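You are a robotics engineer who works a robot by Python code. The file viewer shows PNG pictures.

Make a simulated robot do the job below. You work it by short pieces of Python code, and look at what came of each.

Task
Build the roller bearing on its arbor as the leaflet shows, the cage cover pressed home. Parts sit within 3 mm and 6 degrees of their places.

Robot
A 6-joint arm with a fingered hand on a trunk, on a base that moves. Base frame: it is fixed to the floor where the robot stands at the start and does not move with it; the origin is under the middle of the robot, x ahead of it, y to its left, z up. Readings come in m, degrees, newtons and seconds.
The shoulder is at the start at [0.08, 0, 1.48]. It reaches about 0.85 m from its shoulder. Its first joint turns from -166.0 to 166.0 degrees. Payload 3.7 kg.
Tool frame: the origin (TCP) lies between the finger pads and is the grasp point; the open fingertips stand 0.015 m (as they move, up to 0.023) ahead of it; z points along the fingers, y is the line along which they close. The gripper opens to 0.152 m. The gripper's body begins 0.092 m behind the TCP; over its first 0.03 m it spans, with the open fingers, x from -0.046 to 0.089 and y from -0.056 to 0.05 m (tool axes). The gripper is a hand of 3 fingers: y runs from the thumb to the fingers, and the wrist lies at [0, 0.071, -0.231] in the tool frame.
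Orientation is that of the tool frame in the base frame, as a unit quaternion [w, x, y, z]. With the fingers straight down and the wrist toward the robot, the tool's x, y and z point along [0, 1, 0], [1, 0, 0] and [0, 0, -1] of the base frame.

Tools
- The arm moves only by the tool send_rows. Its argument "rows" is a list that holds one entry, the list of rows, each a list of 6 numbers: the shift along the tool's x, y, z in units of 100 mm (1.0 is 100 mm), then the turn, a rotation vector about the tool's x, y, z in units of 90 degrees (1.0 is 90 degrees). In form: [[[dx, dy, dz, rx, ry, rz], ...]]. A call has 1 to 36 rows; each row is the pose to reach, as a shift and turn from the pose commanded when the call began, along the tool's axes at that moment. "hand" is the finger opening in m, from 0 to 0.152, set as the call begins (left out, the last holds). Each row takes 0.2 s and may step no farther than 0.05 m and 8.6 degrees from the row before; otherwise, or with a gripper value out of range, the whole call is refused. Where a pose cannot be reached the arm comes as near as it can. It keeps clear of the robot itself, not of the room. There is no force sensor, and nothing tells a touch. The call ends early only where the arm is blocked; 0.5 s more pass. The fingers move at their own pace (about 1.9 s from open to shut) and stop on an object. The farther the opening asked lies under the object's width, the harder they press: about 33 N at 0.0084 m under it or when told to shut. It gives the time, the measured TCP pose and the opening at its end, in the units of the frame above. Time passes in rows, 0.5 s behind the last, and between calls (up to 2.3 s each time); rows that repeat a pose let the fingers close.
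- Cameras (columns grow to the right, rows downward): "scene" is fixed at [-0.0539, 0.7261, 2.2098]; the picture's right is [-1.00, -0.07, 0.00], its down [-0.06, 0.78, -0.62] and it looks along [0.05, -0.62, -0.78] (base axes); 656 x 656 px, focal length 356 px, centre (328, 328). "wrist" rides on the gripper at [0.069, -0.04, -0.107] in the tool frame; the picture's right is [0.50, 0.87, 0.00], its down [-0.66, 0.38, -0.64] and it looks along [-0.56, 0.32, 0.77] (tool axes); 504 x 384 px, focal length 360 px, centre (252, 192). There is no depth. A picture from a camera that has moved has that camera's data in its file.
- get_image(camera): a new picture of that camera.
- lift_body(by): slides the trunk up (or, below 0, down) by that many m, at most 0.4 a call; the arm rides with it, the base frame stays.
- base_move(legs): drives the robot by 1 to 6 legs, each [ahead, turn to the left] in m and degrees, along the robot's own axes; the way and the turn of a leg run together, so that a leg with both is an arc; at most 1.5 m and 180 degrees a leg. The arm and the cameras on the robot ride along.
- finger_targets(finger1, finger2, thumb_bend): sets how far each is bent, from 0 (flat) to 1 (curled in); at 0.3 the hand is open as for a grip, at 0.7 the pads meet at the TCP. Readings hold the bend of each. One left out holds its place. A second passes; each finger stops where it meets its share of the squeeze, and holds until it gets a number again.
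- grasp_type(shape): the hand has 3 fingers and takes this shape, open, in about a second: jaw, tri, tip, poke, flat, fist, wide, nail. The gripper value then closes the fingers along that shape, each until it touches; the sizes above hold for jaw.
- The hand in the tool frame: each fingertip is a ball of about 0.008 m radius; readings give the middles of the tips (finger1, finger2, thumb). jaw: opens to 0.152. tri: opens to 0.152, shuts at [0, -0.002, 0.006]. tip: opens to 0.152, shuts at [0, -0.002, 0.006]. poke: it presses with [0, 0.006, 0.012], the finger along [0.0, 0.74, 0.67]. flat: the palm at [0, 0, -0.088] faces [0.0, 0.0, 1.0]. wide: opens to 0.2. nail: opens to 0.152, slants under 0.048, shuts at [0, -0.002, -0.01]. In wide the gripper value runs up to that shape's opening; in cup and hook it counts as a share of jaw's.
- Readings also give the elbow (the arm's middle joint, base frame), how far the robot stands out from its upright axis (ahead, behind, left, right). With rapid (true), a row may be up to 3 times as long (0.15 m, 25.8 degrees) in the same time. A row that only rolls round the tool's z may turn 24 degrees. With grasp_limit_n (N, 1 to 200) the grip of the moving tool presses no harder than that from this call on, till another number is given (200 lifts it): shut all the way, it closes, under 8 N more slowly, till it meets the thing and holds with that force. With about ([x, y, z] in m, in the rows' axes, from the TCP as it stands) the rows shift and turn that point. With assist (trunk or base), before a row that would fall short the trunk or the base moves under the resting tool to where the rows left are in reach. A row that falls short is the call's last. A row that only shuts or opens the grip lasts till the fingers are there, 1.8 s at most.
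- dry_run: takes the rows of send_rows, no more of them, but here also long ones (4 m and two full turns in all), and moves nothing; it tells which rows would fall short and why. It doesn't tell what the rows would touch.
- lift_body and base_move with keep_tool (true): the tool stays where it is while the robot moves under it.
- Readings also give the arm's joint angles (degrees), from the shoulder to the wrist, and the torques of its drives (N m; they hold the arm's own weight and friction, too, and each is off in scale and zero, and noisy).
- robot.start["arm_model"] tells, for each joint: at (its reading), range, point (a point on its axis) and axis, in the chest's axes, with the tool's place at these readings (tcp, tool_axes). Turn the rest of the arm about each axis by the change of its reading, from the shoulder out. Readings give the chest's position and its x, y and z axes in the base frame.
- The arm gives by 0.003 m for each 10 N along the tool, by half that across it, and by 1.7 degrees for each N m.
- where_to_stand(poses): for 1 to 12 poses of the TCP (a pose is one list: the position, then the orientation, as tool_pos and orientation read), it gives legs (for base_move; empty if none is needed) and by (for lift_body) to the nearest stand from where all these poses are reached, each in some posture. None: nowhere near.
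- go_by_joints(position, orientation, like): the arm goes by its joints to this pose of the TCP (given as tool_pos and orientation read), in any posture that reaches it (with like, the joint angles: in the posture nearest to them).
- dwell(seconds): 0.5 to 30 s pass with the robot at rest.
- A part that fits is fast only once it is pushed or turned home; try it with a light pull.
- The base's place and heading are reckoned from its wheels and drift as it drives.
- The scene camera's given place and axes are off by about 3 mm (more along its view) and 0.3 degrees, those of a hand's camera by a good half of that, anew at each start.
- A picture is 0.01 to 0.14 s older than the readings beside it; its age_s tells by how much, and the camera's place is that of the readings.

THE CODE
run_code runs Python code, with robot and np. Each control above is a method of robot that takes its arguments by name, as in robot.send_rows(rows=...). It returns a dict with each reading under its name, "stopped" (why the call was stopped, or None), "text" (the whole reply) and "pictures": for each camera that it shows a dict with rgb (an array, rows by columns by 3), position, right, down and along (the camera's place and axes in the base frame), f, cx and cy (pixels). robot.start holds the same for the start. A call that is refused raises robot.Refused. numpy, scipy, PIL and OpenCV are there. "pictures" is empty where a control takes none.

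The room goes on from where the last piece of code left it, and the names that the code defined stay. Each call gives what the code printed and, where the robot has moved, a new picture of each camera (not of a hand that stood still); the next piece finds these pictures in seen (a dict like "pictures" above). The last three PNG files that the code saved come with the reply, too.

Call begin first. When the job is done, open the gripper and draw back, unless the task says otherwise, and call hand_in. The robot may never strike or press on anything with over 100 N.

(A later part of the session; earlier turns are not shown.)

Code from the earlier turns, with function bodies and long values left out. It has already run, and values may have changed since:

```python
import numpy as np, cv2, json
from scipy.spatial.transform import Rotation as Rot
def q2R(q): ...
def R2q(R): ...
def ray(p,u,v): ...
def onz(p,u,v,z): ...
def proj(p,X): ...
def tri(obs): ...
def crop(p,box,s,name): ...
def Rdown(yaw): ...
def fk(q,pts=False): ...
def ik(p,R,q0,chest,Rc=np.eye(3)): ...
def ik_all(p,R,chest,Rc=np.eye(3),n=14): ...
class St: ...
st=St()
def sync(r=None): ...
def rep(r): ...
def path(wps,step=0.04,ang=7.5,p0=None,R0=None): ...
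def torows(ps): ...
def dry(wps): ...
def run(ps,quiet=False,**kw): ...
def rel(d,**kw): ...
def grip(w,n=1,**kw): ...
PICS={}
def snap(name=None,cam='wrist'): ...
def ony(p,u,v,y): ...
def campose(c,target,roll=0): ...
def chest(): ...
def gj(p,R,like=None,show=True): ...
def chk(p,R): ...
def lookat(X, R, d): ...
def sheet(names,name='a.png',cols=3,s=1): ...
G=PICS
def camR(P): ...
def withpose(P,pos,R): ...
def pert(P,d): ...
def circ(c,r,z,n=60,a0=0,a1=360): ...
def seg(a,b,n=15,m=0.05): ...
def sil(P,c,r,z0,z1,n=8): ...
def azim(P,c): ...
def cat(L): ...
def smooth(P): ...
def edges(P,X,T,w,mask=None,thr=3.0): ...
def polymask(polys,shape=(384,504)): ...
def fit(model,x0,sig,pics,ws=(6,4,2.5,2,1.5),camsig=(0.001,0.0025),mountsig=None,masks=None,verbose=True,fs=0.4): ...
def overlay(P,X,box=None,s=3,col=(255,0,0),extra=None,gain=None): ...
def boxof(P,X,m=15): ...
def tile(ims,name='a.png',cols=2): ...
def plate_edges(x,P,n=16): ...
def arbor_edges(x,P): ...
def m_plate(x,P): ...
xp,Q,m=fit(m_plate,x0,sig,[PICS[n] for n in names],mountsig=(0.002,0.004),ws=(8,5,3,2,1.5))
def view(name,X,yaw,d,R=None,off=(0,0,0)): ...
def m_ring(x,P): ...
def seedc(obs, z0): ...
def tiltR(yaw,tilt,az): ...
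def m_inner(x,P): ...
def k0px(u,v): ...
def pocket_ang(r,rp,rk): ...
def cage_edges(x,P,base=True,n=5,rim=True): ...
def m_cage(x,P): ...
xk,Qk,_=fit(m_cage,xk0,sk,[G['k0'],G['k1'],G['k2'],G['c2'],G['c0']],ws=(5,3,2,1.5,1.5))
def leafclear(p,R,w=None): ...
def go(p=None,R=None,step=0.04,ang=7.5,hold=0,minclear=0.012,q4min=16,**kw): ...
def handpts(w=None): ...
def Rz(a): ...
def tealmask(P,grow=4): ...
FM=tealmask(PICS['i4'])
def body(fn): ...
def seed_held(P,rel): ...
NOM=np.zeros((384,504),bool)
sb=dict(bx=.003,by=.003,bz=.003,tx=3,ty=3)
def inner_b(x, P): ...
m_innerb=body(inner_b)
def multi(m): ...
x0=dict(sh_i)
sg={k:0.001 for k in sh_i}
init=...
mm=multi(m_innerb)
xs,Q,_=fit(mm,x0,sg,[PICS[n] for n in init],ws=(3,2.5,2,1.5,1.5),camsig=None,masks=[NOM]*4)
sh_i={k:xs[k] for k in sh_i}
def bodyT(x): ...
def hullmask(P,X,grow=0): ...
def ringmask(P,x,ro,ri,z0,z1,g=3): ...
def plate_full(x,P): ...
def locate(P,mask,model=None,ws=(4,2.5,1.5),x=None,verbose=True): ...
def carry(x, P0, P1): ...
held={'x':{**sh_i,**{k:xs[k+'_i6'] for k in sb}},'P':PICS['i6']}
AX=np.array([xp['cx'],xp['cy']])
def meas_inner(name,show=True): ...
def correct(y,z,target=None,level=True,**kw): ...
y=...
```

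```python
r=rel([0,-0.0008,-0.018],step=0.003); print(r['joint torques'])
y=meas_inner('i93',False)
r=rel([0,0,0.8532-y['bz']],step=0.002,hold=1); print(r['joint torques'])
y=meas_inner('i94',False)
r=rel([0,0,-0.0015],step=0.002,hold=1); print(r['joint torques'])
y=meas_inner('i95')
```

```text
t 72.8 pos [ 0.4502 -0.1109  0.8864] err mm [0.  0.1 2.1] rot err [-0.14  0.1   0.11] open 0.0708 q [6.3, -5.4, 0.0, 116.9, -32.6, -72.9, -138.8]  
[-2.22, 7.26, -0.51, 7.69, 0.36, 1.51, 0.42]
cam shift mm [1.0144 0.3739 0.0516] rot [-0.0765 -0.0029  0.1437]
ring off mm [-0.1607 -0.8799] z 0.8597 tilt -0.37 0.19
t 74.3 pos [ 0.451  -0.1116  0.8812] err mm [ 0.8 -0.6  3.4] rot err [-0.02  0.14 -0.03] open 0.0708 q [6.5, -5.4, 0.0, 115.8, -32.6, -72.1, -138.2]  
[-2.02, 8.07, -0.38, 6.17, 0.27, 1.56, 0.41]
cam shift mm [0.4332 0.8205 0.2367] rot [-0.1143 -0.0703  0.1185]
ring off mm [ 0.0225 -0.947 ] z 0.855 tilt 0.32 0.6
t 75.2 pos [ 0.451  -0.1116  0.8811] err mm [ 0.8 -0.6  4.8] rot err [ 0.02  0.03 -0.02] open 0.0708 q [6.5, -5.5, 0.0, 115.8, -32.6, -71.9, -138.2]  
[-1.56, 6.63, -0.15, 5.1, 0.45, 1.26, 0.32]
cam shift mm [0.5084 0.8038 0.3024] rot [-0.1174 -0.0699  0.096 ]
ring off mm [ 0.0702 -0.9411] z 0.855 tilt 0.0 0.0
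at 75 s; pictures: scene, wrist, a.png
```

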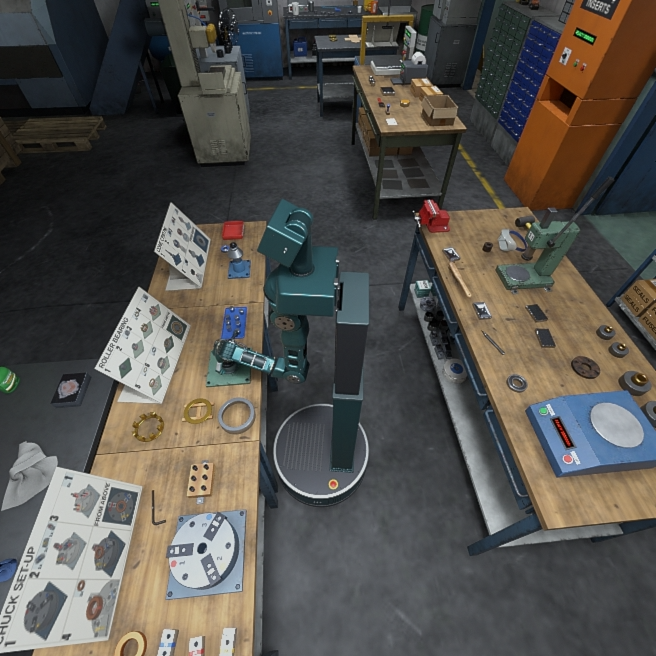

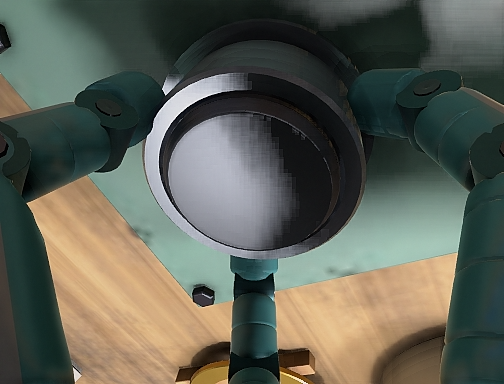

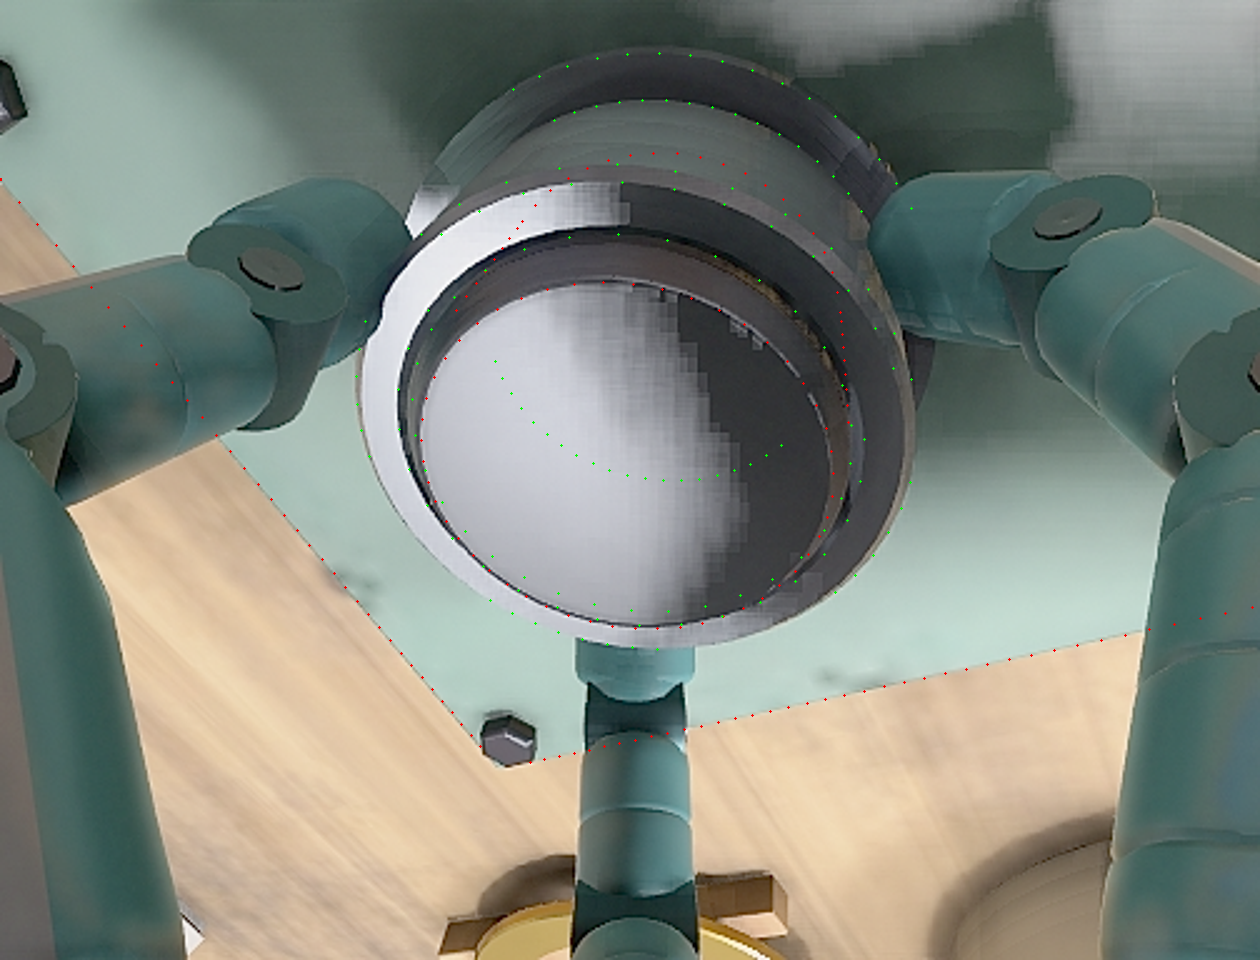

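```python
rel([0,0,0.0015]); grip(0.11,n=4)
rel([0,0,0.07],step=0.015)
R=Rdown(125); go(lookat([*AX,0.87],R,0.25),R,hold=2,hand=0.152); snap('s0')
T0=np.array([0.486,-0.344,0.86])
R=Rdown(110); go(lookat(T0+[0,0.03,0],R,0.27),R,hold=2); snap('r0')
R=Rdown(80); view('r1',T0+[0,0.01,0],80,0.26)
sheet([n for n in('s0','r0','r1') if n in PICS],cols=2,s=1.8)
```

```text
t 75.9 pos [ 0.4511 -0.1116  0.8812] err mm [ 0.9 -0.6  3.4] rot err [-0.02  0.14 -0.03] open 0.0708 q [6.5, -5.4, 0.0, 115.7, -32.6, -72.1, -138.2]  
t 82.3 pos [ 0.4519 -0.1108  0.8782] err mm [1.7 0.2 0.4] rot err [0.01 0.04 0.13] open 0.1054 q [6.4, -5.5, 0.0, 115.1, -32.7, -71.2, -137.7]  
t 83.8 pos [ 0.4518 -0.1086  0.9484] err mm [1.6 2.4 0.6] rot err [ 0.09 -0.18  0.15] open 0.1054 q [6.0, -1.5, 0.0, 127.2, -31.2, -85.0, -146.1]  
t 85.0 pos [ 0.4149 -0.1861  0.955 ] err mm [1.1 0.6 0.6] rot err [-0.11 -0.03  0.17] open 0.151 q [26.8, 4.7, 0.0, 125.4, -17.6, -93.2, -158.9]  
t 87.0 pos [ 0.4257 -0.3861  0.9617] err mm [1.4 0.  2. ] rot err [-0.02  0.11 -0.08] open 0.151 q [48.6, 26.1, 0.0, 94.3, -13.8, -82.6, -161.5]  
t 88.3 pos [ 0.4067 -0.3616  0.9539] err mm [4.1 1.9 1.8] rot err [-0.26 -0.32  0.24] open 0.151 q [44.5, 24.0, 0.0, 96.0, -32.0, -93.4, -134.1]
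at 88 s; pictures: scene, wrist, a.png
```

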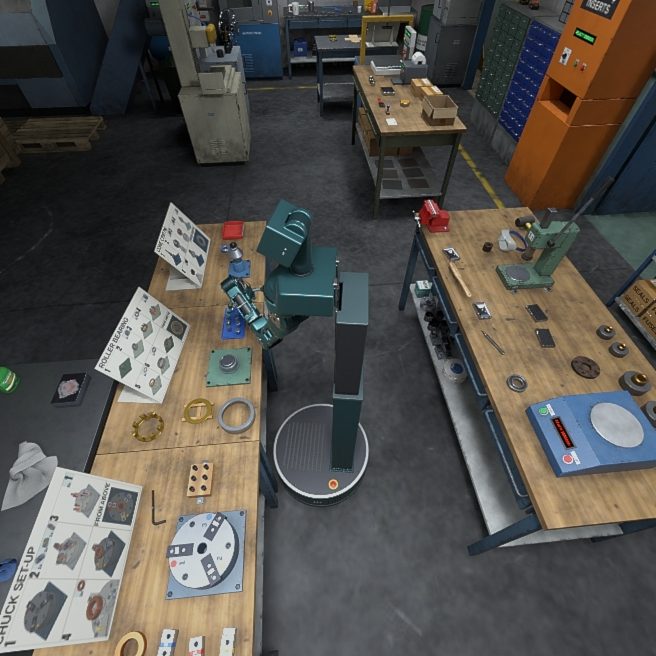

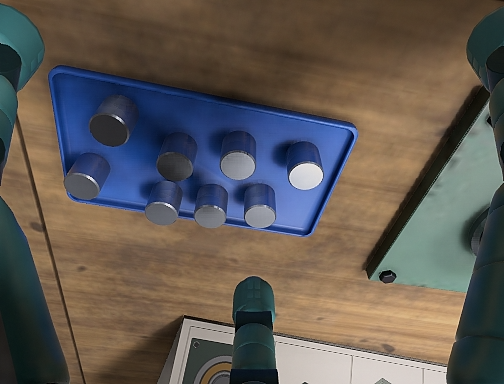

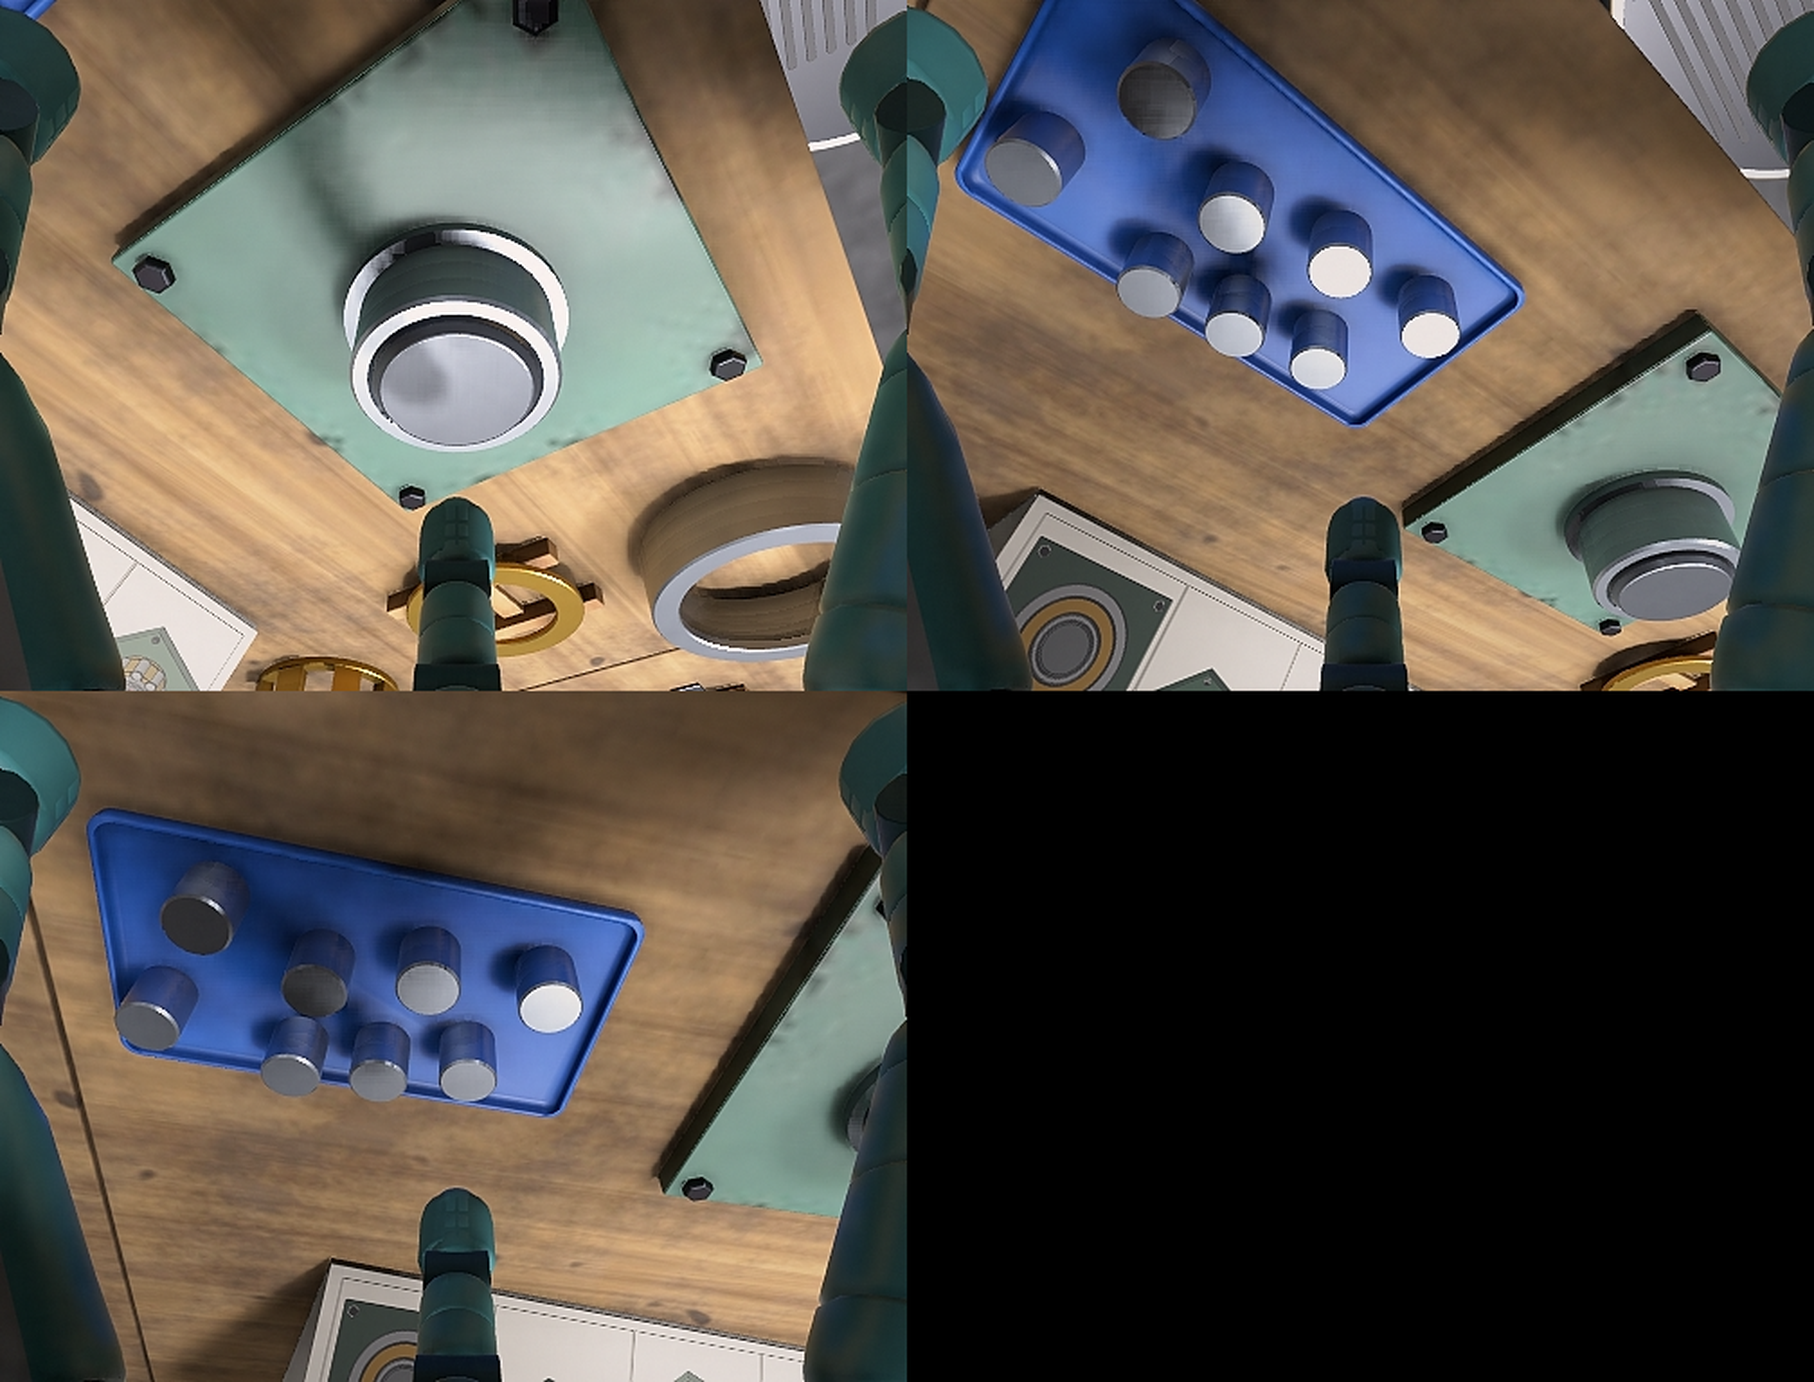

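```python
k=1/1.8
r0=[((1430-907)*k,334*k),((1339-907)*k,271*k),((1232-907)*k,225*k),((1157-907)*k,101*k),((1318-907)*k,368*k),((1234-907)*k,333*k),((1149-907)*k,292*k),((1024-907)*k,178*k)]
r1=[(306,176),(238,165.5),(174.5,166.5),(109,130),(260,216),(210,216),(161.5,213),(82,187)]
RO=[]
for a,b in zip(r0,r1):
    X,e=tri([(G['r0'],*a),(G['r1'],*b)]); print(X,e); RO.append(X)
RO=np.array(RO)
def roller_edges(c,x,P,n=24):
    az=azim(P,c)
    return [circ(c,x['rt'],x['zt'],n),sil(P,c,x['r'],x['zt']-0.022,x['zt']-0.002,5),circ(c,x['r'],x['zb'],8,az-60,az+60)]
def m_rollers(x,P):
    return cat([e for i in range(8) if f'x{i}' in x for e in roller_edges(np.array([x[f'x{i}'],x[f'y{i}']]),x,P)])
z0=RO[:,2].mean()
x0=dict(rt=0.0112,r=0.012,zt=z0,zb=z0-0.027); sg=dict(rt=.001,r=.001,zt=.003,zb=.003)
for i,a in enumerate(r1):
    X=(onz(G['r1'],*a,z0)+onz(G['r0'],*r0[i],z0))/2; x0[f'x{i}'],x0[f'y{i}']=X[:2]; sg[f'x{i}']=sg[f'y{i}']=.003
xr,Qr,_=fit(m_rollers,x0,sg,[G['r0'],G['r1']],ws=(3,2,1.5,1.5))
tile([overlay(P,m_rollers(xr,P)[0],boxof(P,m_rollers(xr,P)[0],10),s=4,gain=0.6) for P in Qr],cols=1)
```

```text
[ 0.4576 -0.3045  0.8683] [array([-0.2,  1.6]), array([-0.5, -1.7])]
[ 0.4662 -0.3499  0.8672] [array([-0.2,  1.7]), array([-0.5, -1.6])]
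[ 0.4819 -0.389   0.8674] [array([-0.2,  1.3]), array([-0.4, -1.1])]
[ 0.468  -0.433   0.8675] [array([-0.2,  2.6]), array([-0.9, -2.1])]
[ 0.5044 -0.3195  0.8674] [array([-0.1,  1.2]), array([-0.3, -1.1])]
[ 0.5186 -0.3542  0.8661] [array([-0.2,  1.5]), array([-0.4, -1.4])]
[ 0.5289 -0.3889  0.8656] [array([-0.2,  1.5]), array([-0.4, -1.3])]
[ 0.522  -0.4457  0.8673] [array([-0.1,  1.4]), array([-0.4, -1.1])]
{'rt': (0.01124, 8e-05), 'r': (0.01218, 9e-05), 'zt': (0.86766, 0.0013), 'zb': (0.8421, 0.00145), 'x0': (0.45836, 0.00075), 'y0': (-0.30382, 0.00089), 'x1': (0.4662, 0.00076), 'y1': (-0.34991, 0.00072), 'x2': (0.48218, 0.00081), 'y2': (-0.38916, 0.00065), 'x3': (0.4687, 0.00076), 'y3': (-0.43312, 0.00067), 'x4': (0.50502, 0.00092), 'y4': (-0.31929, 0.00084), 'x5': (0.51842, 0.00097), 'y5': (-0.35439, 0.00073), 'x6': (0.52838, 0.00102), 'y6': (-0.38926, 0.00067), 'x7': (0.52176, 0.00099), 'y7': (-0.44655, 0.00072)}
med res [(0.14, 332), (0.14, 331)]
at 88 s; pictures: a.png
```

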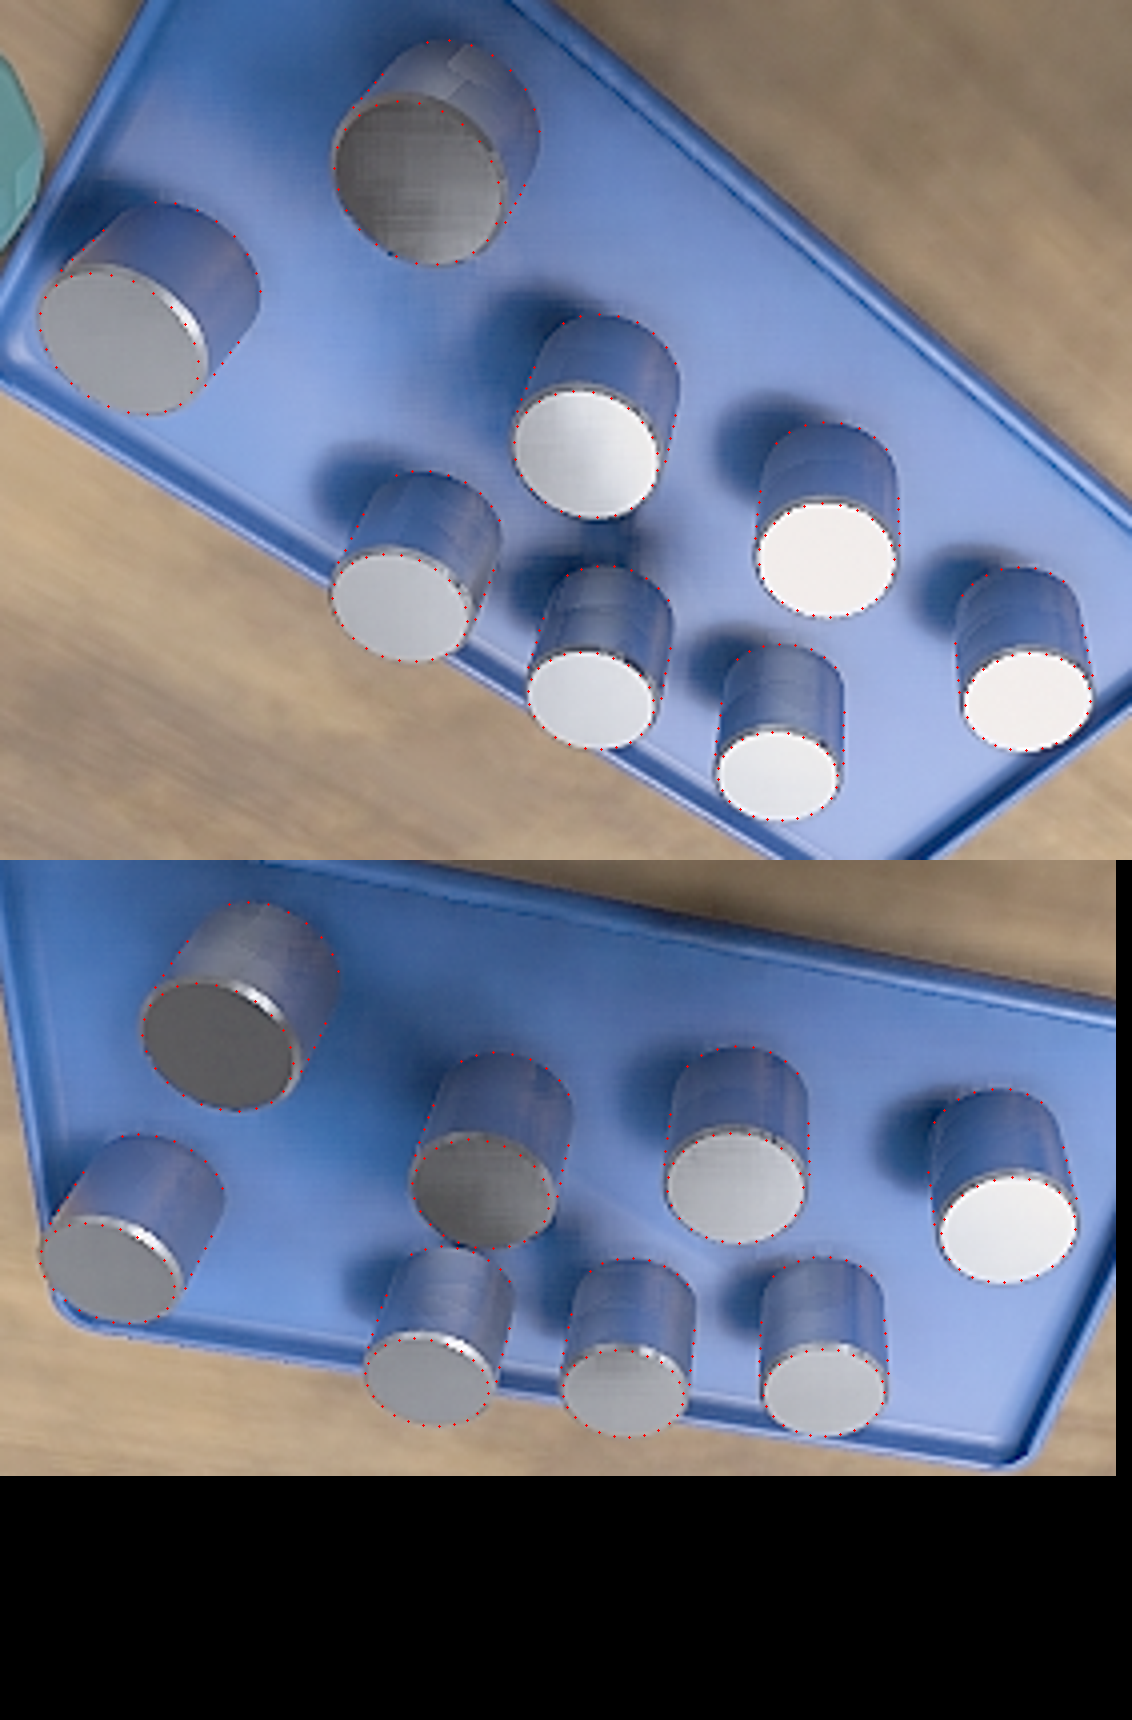

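```python
go([0.45,-0.15,0.97],Rdown(125))
go([0.56,0.10,0.96],Rdown(165),hand=0.138)
r=robot.lift_body(by=-0.11,keep_tool=True); rep(r); print(r['chest position'],r['elbow'])
Rk=Rdown(176.2)
go([0.69,0.16,0.925],Rk,hold=2,minclear=0.008); P=snap('k3')
xk1=dict(xk,cx=0.7001,cy=0.1923,ph=19.3)
xk1,Q,_=fit(m_cage,xk1,dict(cx=.004,cy=.004,ph=2,zt=.002,zb=.002),[P],ws=(6,4,2,1.5),camsig=None,masks=[tealmask(P)])
tile([overlay(P,m_cage(xk1,P)[0],s=2.5)])
```

```text
t 90.1 pos [ 0.4518 -0.1471  0.9688] err mm [ 1.8  2.9 -1.2] rot err [-0.22 -0.07  0.06] open 0.151 q [16.9, 8.7, 0.0, 123.5, -23.7, -97.8, -152.7]  
t 92.2 pos [0.5618 0.1004 0.9607] err mm [1.8 0.4 0.7] rot err [-0.18 -0.14  0.21] open 0.1361 q [-17.7, 21.1, 0.0, 102.4, -20.3, -88.4, -153.5]  
t 94.4 pos [0.5631 0.1006 0.9615] err mm [3.1 0.6 1.5] rot err [-0.18 -0.14  0.21] open 0.1361 q [-17.6, 31.8, 0.0, 111.8, -21.3, -107.1, -160.6]  
[0.0412, -0.0004, 1.273] [0.325, 0.0612, 1.0031]
t 95.9 pos [0.6914 0.161  0.9275] err mm [1.4 1.  2.5] rot err [-0.01 -0.16 -0.01] open 0.1361 q [-18.3, 48.0, 0.0, 68.8, -14.3, -79.1, -160.0]  
{'cx': (0.70226, 6e-05), 'cy': (0.19256, 0.0001), 'ph': (19.33716, 0.07605), 'zt': (0.87142, 0.00018), 'zb': (0.84469, 0.00027)}
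med res [(0.19, 185)]
at 96 s; pictures: scene, wrist, a.png
```

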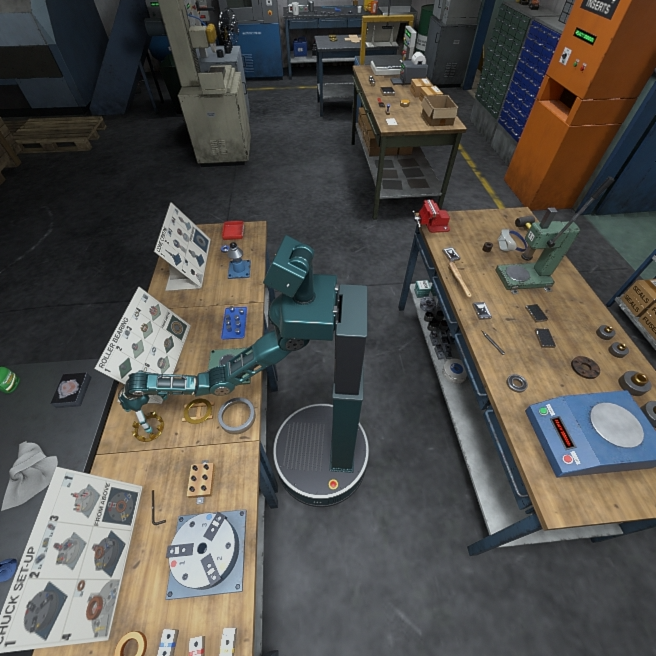

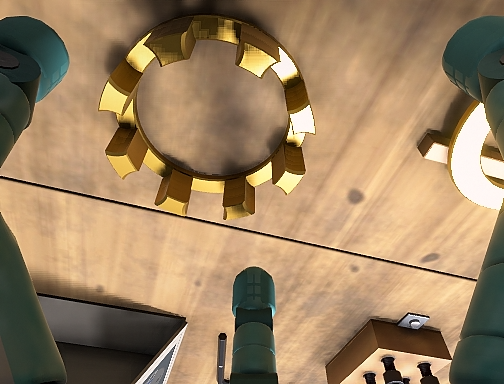

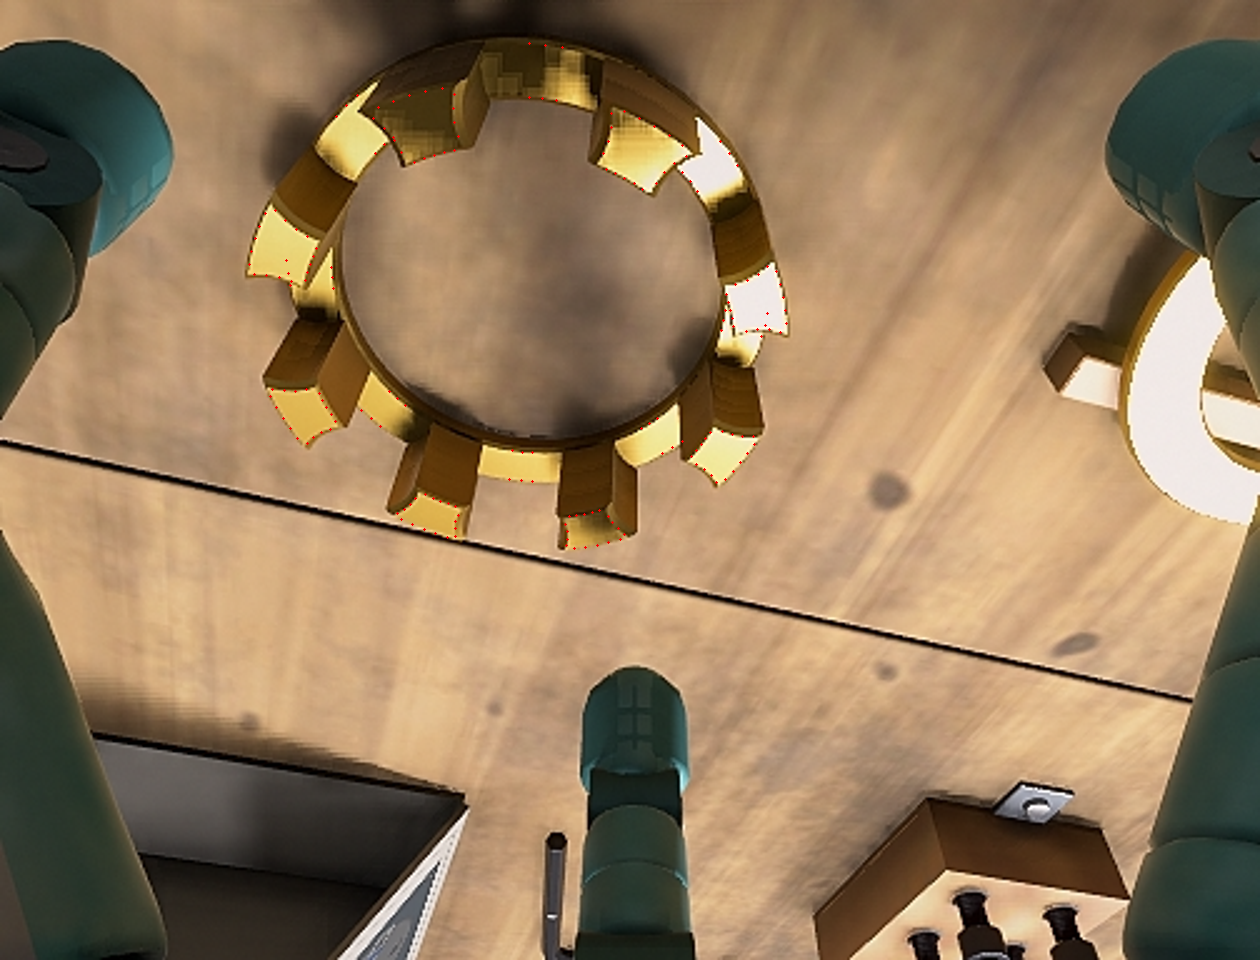

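```python
Rk=Rdown(176.8); pk=np.array([0.7008,0.1918,0.864])
go(pk+[0,0,0.04],Rk,step=0.02)
go(pk,step=0.01,hold=1); P=snap('k4')
CAMP=np.mean([PICS[n]['tool_R'].T@(PICS[n]['position']-PICS[n]['tool_pos']) for n in PICS],0); print(CAMP)
CAMR=Rot.from_matrix([PICS[n]['tool_R'].T@camR(PICS[n]) for n in PICS]).mean().as_matrix(); print(CAMR)
def totool(P,X): return CAMP+CAMR@(camR(P).T@(np.array(X)-P['position']))
xk2,Q,_=fit(m_cage,xk1,dict(cx=.004,cy=.004,ph=2,zt=.002,zb=.002),[P],ws=(6,4,2,1.5),camsig=None,masks=[tealmask(P)])
print('cage top centre in tool',totool(P,[xk2['cx'],xk2['cy'],xk2['zt']]))
tile([overlay(P,m_cage(xk2,P)[0],s=2.5)])
```

```text
t 96.8 pos [0.7022 0.191  0.9064] err mm [ 1.4 -0.8  2.4] rot err [-0.09 -0.24 -0.04] open 0.1361 q [-21.1, 51.3, 0.0, 56.9, -16.4, -71.5, -155.6]  
t 98.0 pos [0.7039 0.1929 0.864 ] err mm [3.1 1.1 0. ] rot err [-0.09 -0.24 -0.04] open 0.1361 q [-21.0, 50.5, 0.0, 49.8, -17.3, -63.8, -153.1]  
[ 0.0689 -0.0396 -0.1069]
[[ 0.5    -0.6627 -0.5575]
 [ 0.866   0.3827  0.3217]
 [ 0.0001 -0.6437  0.7653]]
{'cx': (0.70191, 5e-05), 'cy': (0.19073, 7e-05), 'ph': (19.26621, 0.05386), 'zt': (0.87451, 9e-05), 'zb': (0.84779, 0.00015)}
med res [(0.19, 178)]
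cage top centre in tool [ 0.0011  0.0023 -0.0081]
at 98 s; pictures: scene, wrist, a.png
```

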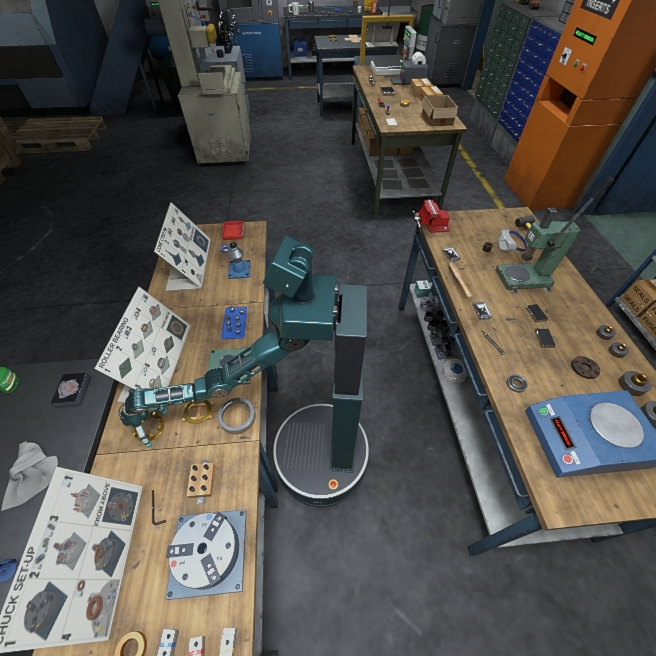

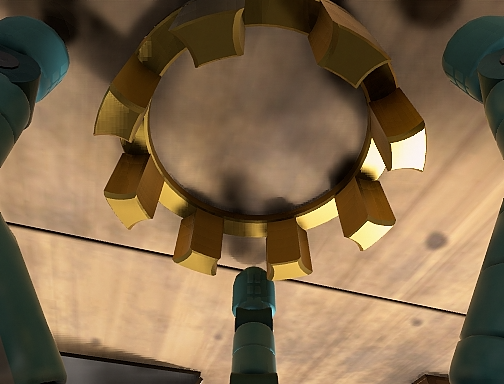

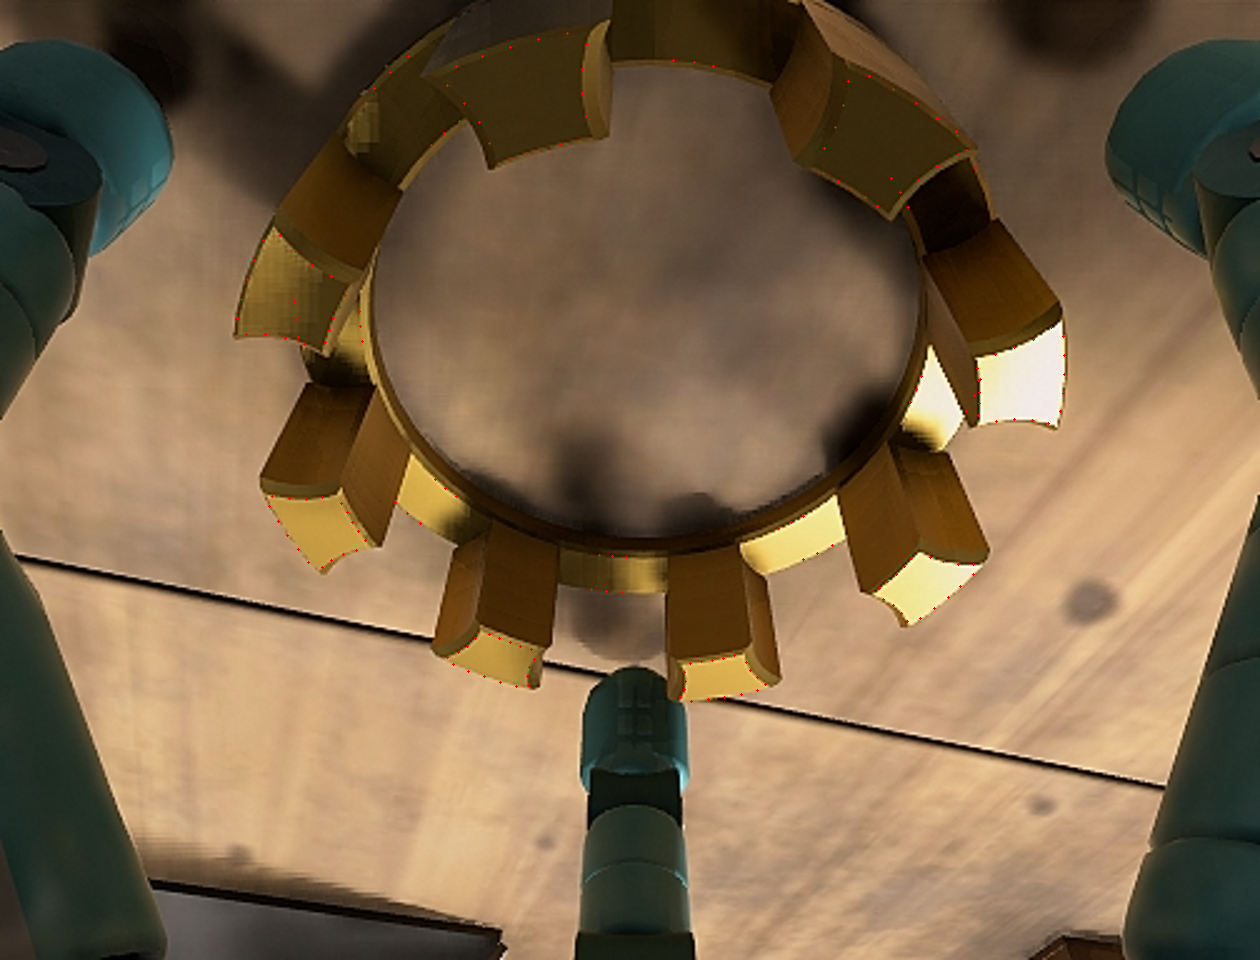

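```python
rel(st.R@np.array([0.0011,0.0020,0]))
r=grip(0.09,n=6,grasp_limit_n=20); print(r['fingertips'],r['bend'],r['joint torques'])
snap('k5')
r=rel([0,0,0.012],step=0.004,hold=1); print(r['fingertips'],r['joint torques'])
snap('k6'); sheet(['k5','k6'],cols=2,s=1.8)
```

```text
t 98.6 pos [0.702  0.1927 0.866 ] err mm [3.3 1.9 2. ] rot err [-0.09 -0.24 -0.04] open 0.1361 q [-21.1, 49.8, 0.0, 51.1, -17.2, -64.4, -153.2]  
t 101.0 pos [0.702  0.1926 0.8655] err mm [3.3 1.8 1.5] rot err [-0.09 -0.24 -0.04] open 0.0905 q [-21.1, 49.8, 0.0, 51.2, -17.2, -64.4, -153.3]  
[[0.0461, 0.0273, 0.0053], [-0.0472, 0.0269, 0.006], [-0.0003, -0.0536, 0.0062]] [0.46, 0.46, 0.46] [-0.37, 17.66, -0.05, 5.75, -0.34, 0.54, -0.09]
t 101.9 pos [0.7004 0.1927 0.8769] err mm [1.7 1.9 0.9] rot err [-0.09 -0.24 -0.12] open 0.0901 q [-21.1, 49.8, 0.0, 53.8, -16.9, -66.9, -154.1]  
[[0.0461, 0.0273, 0.0053], [-0.0472, 0.0269, 0.006], [-0.0003, -0.0536, 0.0062]] [-0.79, 17.46, -0.22, 5.84, -0.31, 0.52, -0.16]
at 102 s; pictures: scene, wrist, a.png
```

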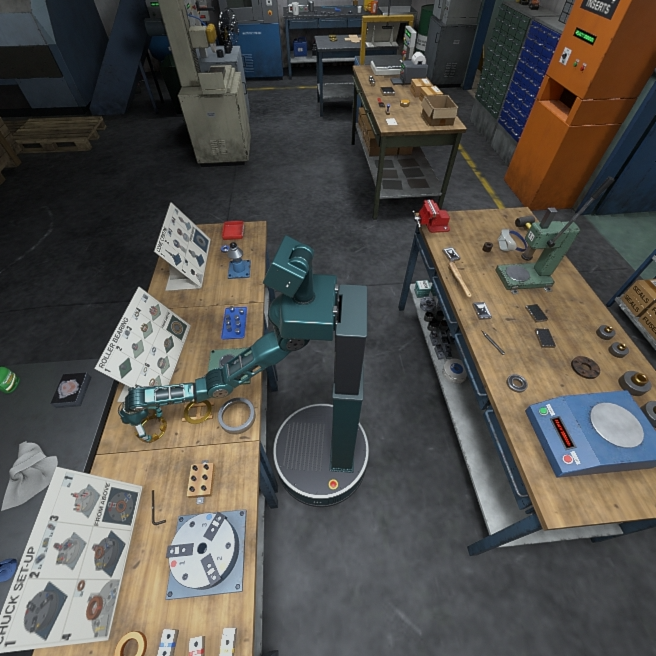

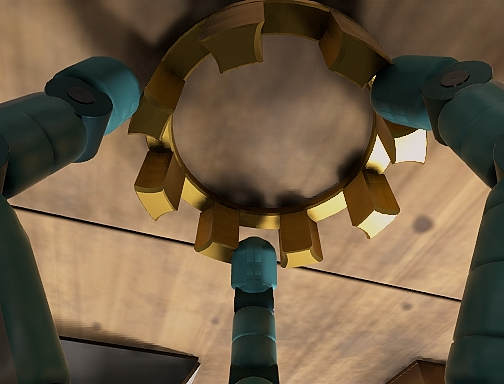

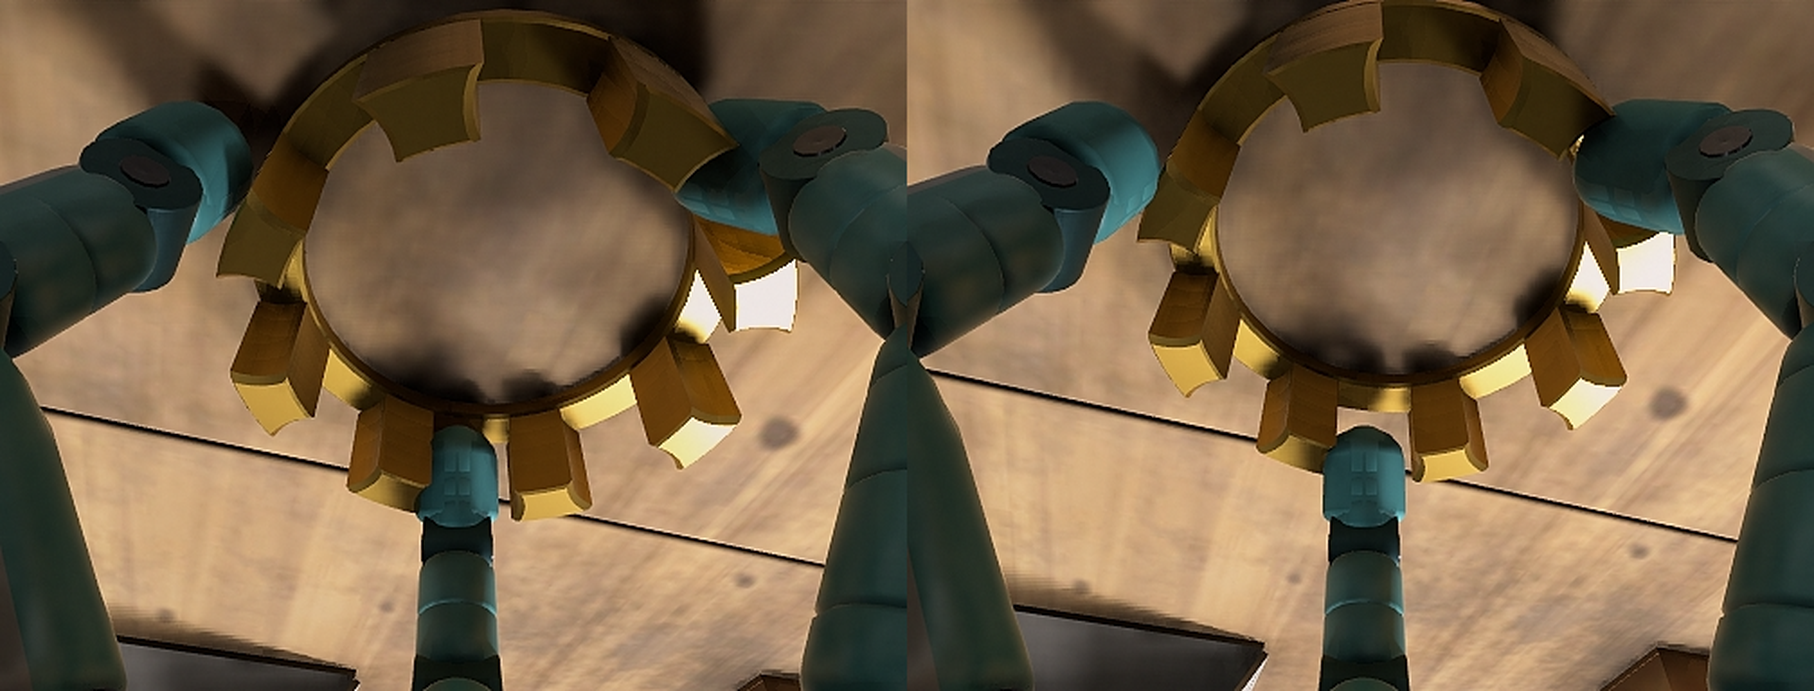

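```python
rel([0,0,0.02],step=0.01)
r=robot.finger_targets(finger1=0.40,finger2=0.40,thumb_bend=0.27); rep(r); print(r['fingertips'],r['bend'])
P=snap('k7')
best=None
x=dict(xk1,cx=0.693,cy=0.193,ph=19.3)
tile([overlay(P,m_cage(x,P)[0],s=2.5)])
```

```text
t 102.7 pos [0.7004 0.1925 0.8956] err mm [ 1.7  1.7 -0.4] rot err [-0.09 -0.24 -0.04] open 0.0903 q [-21.1, 50.6, 0.0, 56.4, -16.5, -70.2, -155.2]  
t 104.0 pos [0.7004 0.1926 0.8954] err mm [ 1.7  1.8 -0.6] rot err [-0.09 -0.24 -0.04] open 0.1055 q [-21.1, 50.6, 0.0, 56.3, -16.5, -70.1, -155.1]  
[[0.0559, 0.0334, 0.0056], [-0.0564, 0.0326, 0.0063], [0.0, -0.0739, 0.0084]] [0.4, 0.4, 0.36]
at 104 s; pictures: scene, wrist, a.png
```

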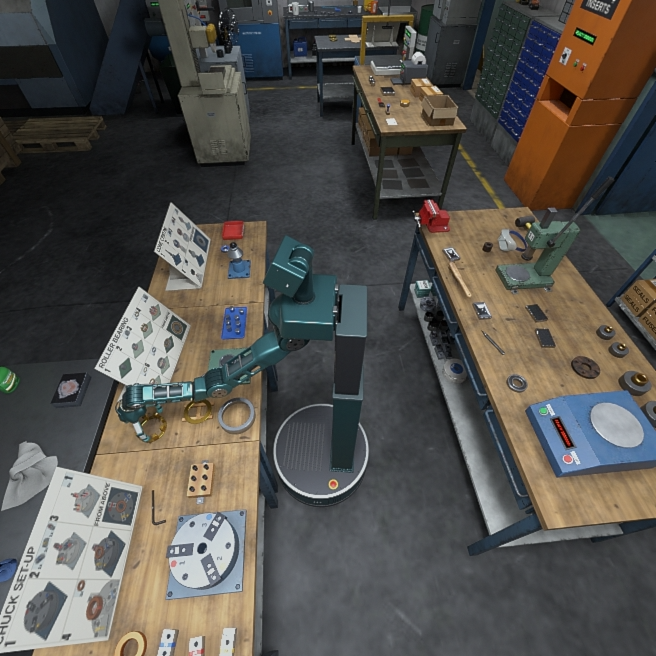

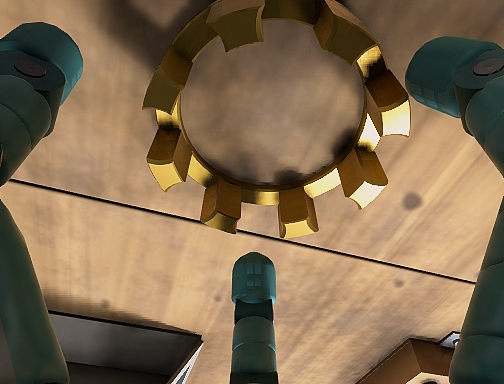

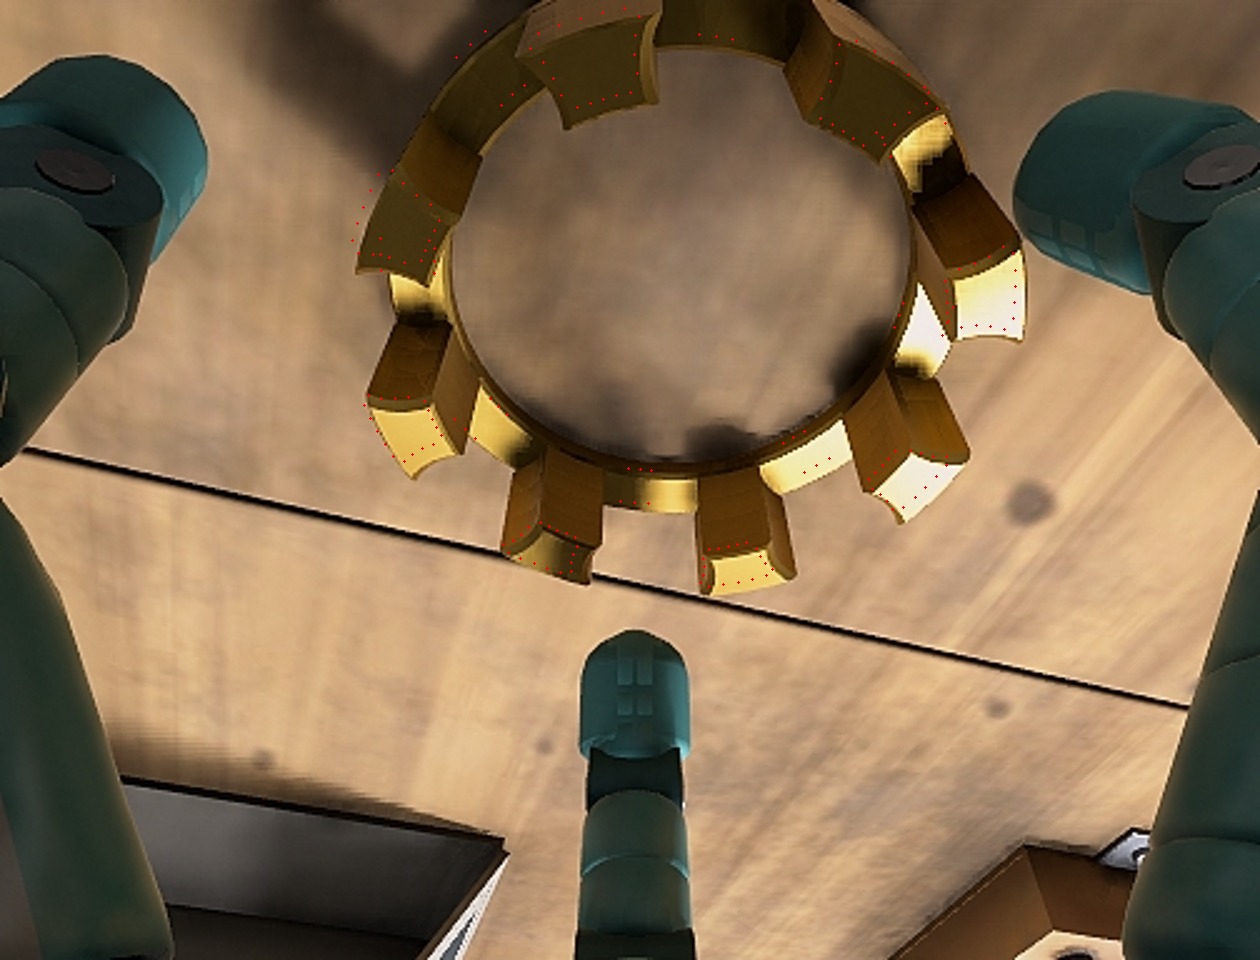

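```python
r=robot.dwell(seconds=1); rep(r); print(r['fingertips'],r['bend'])
P=snap('k7')
sk2=dict(cx=.004,cy=.004,ph=2,zt=.002,zb=.002)
xk2,Q,_=fit(m_cage,dict(xk1,cx=0.692,cy=0.1945,ph=19.3),sk2,[P],ws=(7,5,3,2,1.5),camsig=None,masks=[tealmask(P)])
t=totool(P,[xk2['cx'],xk2['cy'],xk2['zt']]); print('cage top centre in tool',t)
yaw=xk2['ph']+22.5+135; print(yaw)
Rk=Rdown(yaw)
pc=st.p+st.R@t   # cage top centre in commanded coordinates
go(pc-Rk@np.array([0,-0.016,0.02]),Rk,step=0.02)
r=go(pc-Rk@np.array([0,-0.016,-0.008]),Rk,step=0.008,hold=1); print(r['fingertips'],r['bend'])
P=snap('k8')
xk2,Q,_=fit(m_cage,xk2,sk2,[P],ws=(7,5,3,2,1.5),camsig=None,masks=[tealmask(P)])
t=totool(P,[xk2['cx'],xk2['cy'],xk2['zt']]); print('cage top centre in tool',t)
tile([overlay(P,m_cage(xk2,P)[0],s=2.5)])
```

```text
t 105.0 pos [0.7004 0.1926 0.8953] err mm [ 1.7  1.8 -0.7] rot err [-0.09 -0.24 -0.04] open 0.1206 q [-21.1, 50.6, 0.0, 56.3, -16.5, -70.1, -155.1]  
[[0.0559, 0.0334, 0.0056], [-0.0564, 0.0326, 0.0063], [-0.0003, -0.0903, 0.0042]] [0.4, 0.4, 0.31]
{'cx': (0.69117, 7e-05), 'cy': (0.1935, 8e-05), 'ph': (20.0528, 0.06603), 'zt': (0.873, 0.00014), 'zb': (0.84638, 0.00022)}
med res [(0.24, 177)]
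cage top centre in tool [-0.0006  0.0115  0.0231]
177.55279729041024
t 105.8 pos [0.675  0.1947 0.8933] err mm [3.7 1.9 0.4] rot err [-0.01 -0.32  0.18] open 0.1188 q [-22.3, 44.9, 0.0, 67.4, -16.2, -75.2, -156.5]  
t 107.0 pos [0.6726 0.1939 0.866 ] err mm [1.3 1.1 1.1] rot err [-0.   -0.16  0.02] open 0.1196 q [-22.2, 43.8, 0.0, 63.6, -16.6, -70.6, -155.1]  
[[0.0559, 0.0334, 0.0056], [-0.0564, 0.0326, 0.0063], [0.0, -0.089, 0.0043]] [0.4, 0.4, 0.31]
{'cx': (0.68957, 4e-05), 'cy': (0.19372, 6e-05), 'ph': (20.18383, 0.05336), 'zt': (0.87351, 9e-05), 'zb': (0.84682, 0.00015)}
med res [(0.19, 158)]
cage top centre in tool [ 0.0002 -0.016  -0.0079]
at 107 s; pictures: scene, wrist, a.png
```

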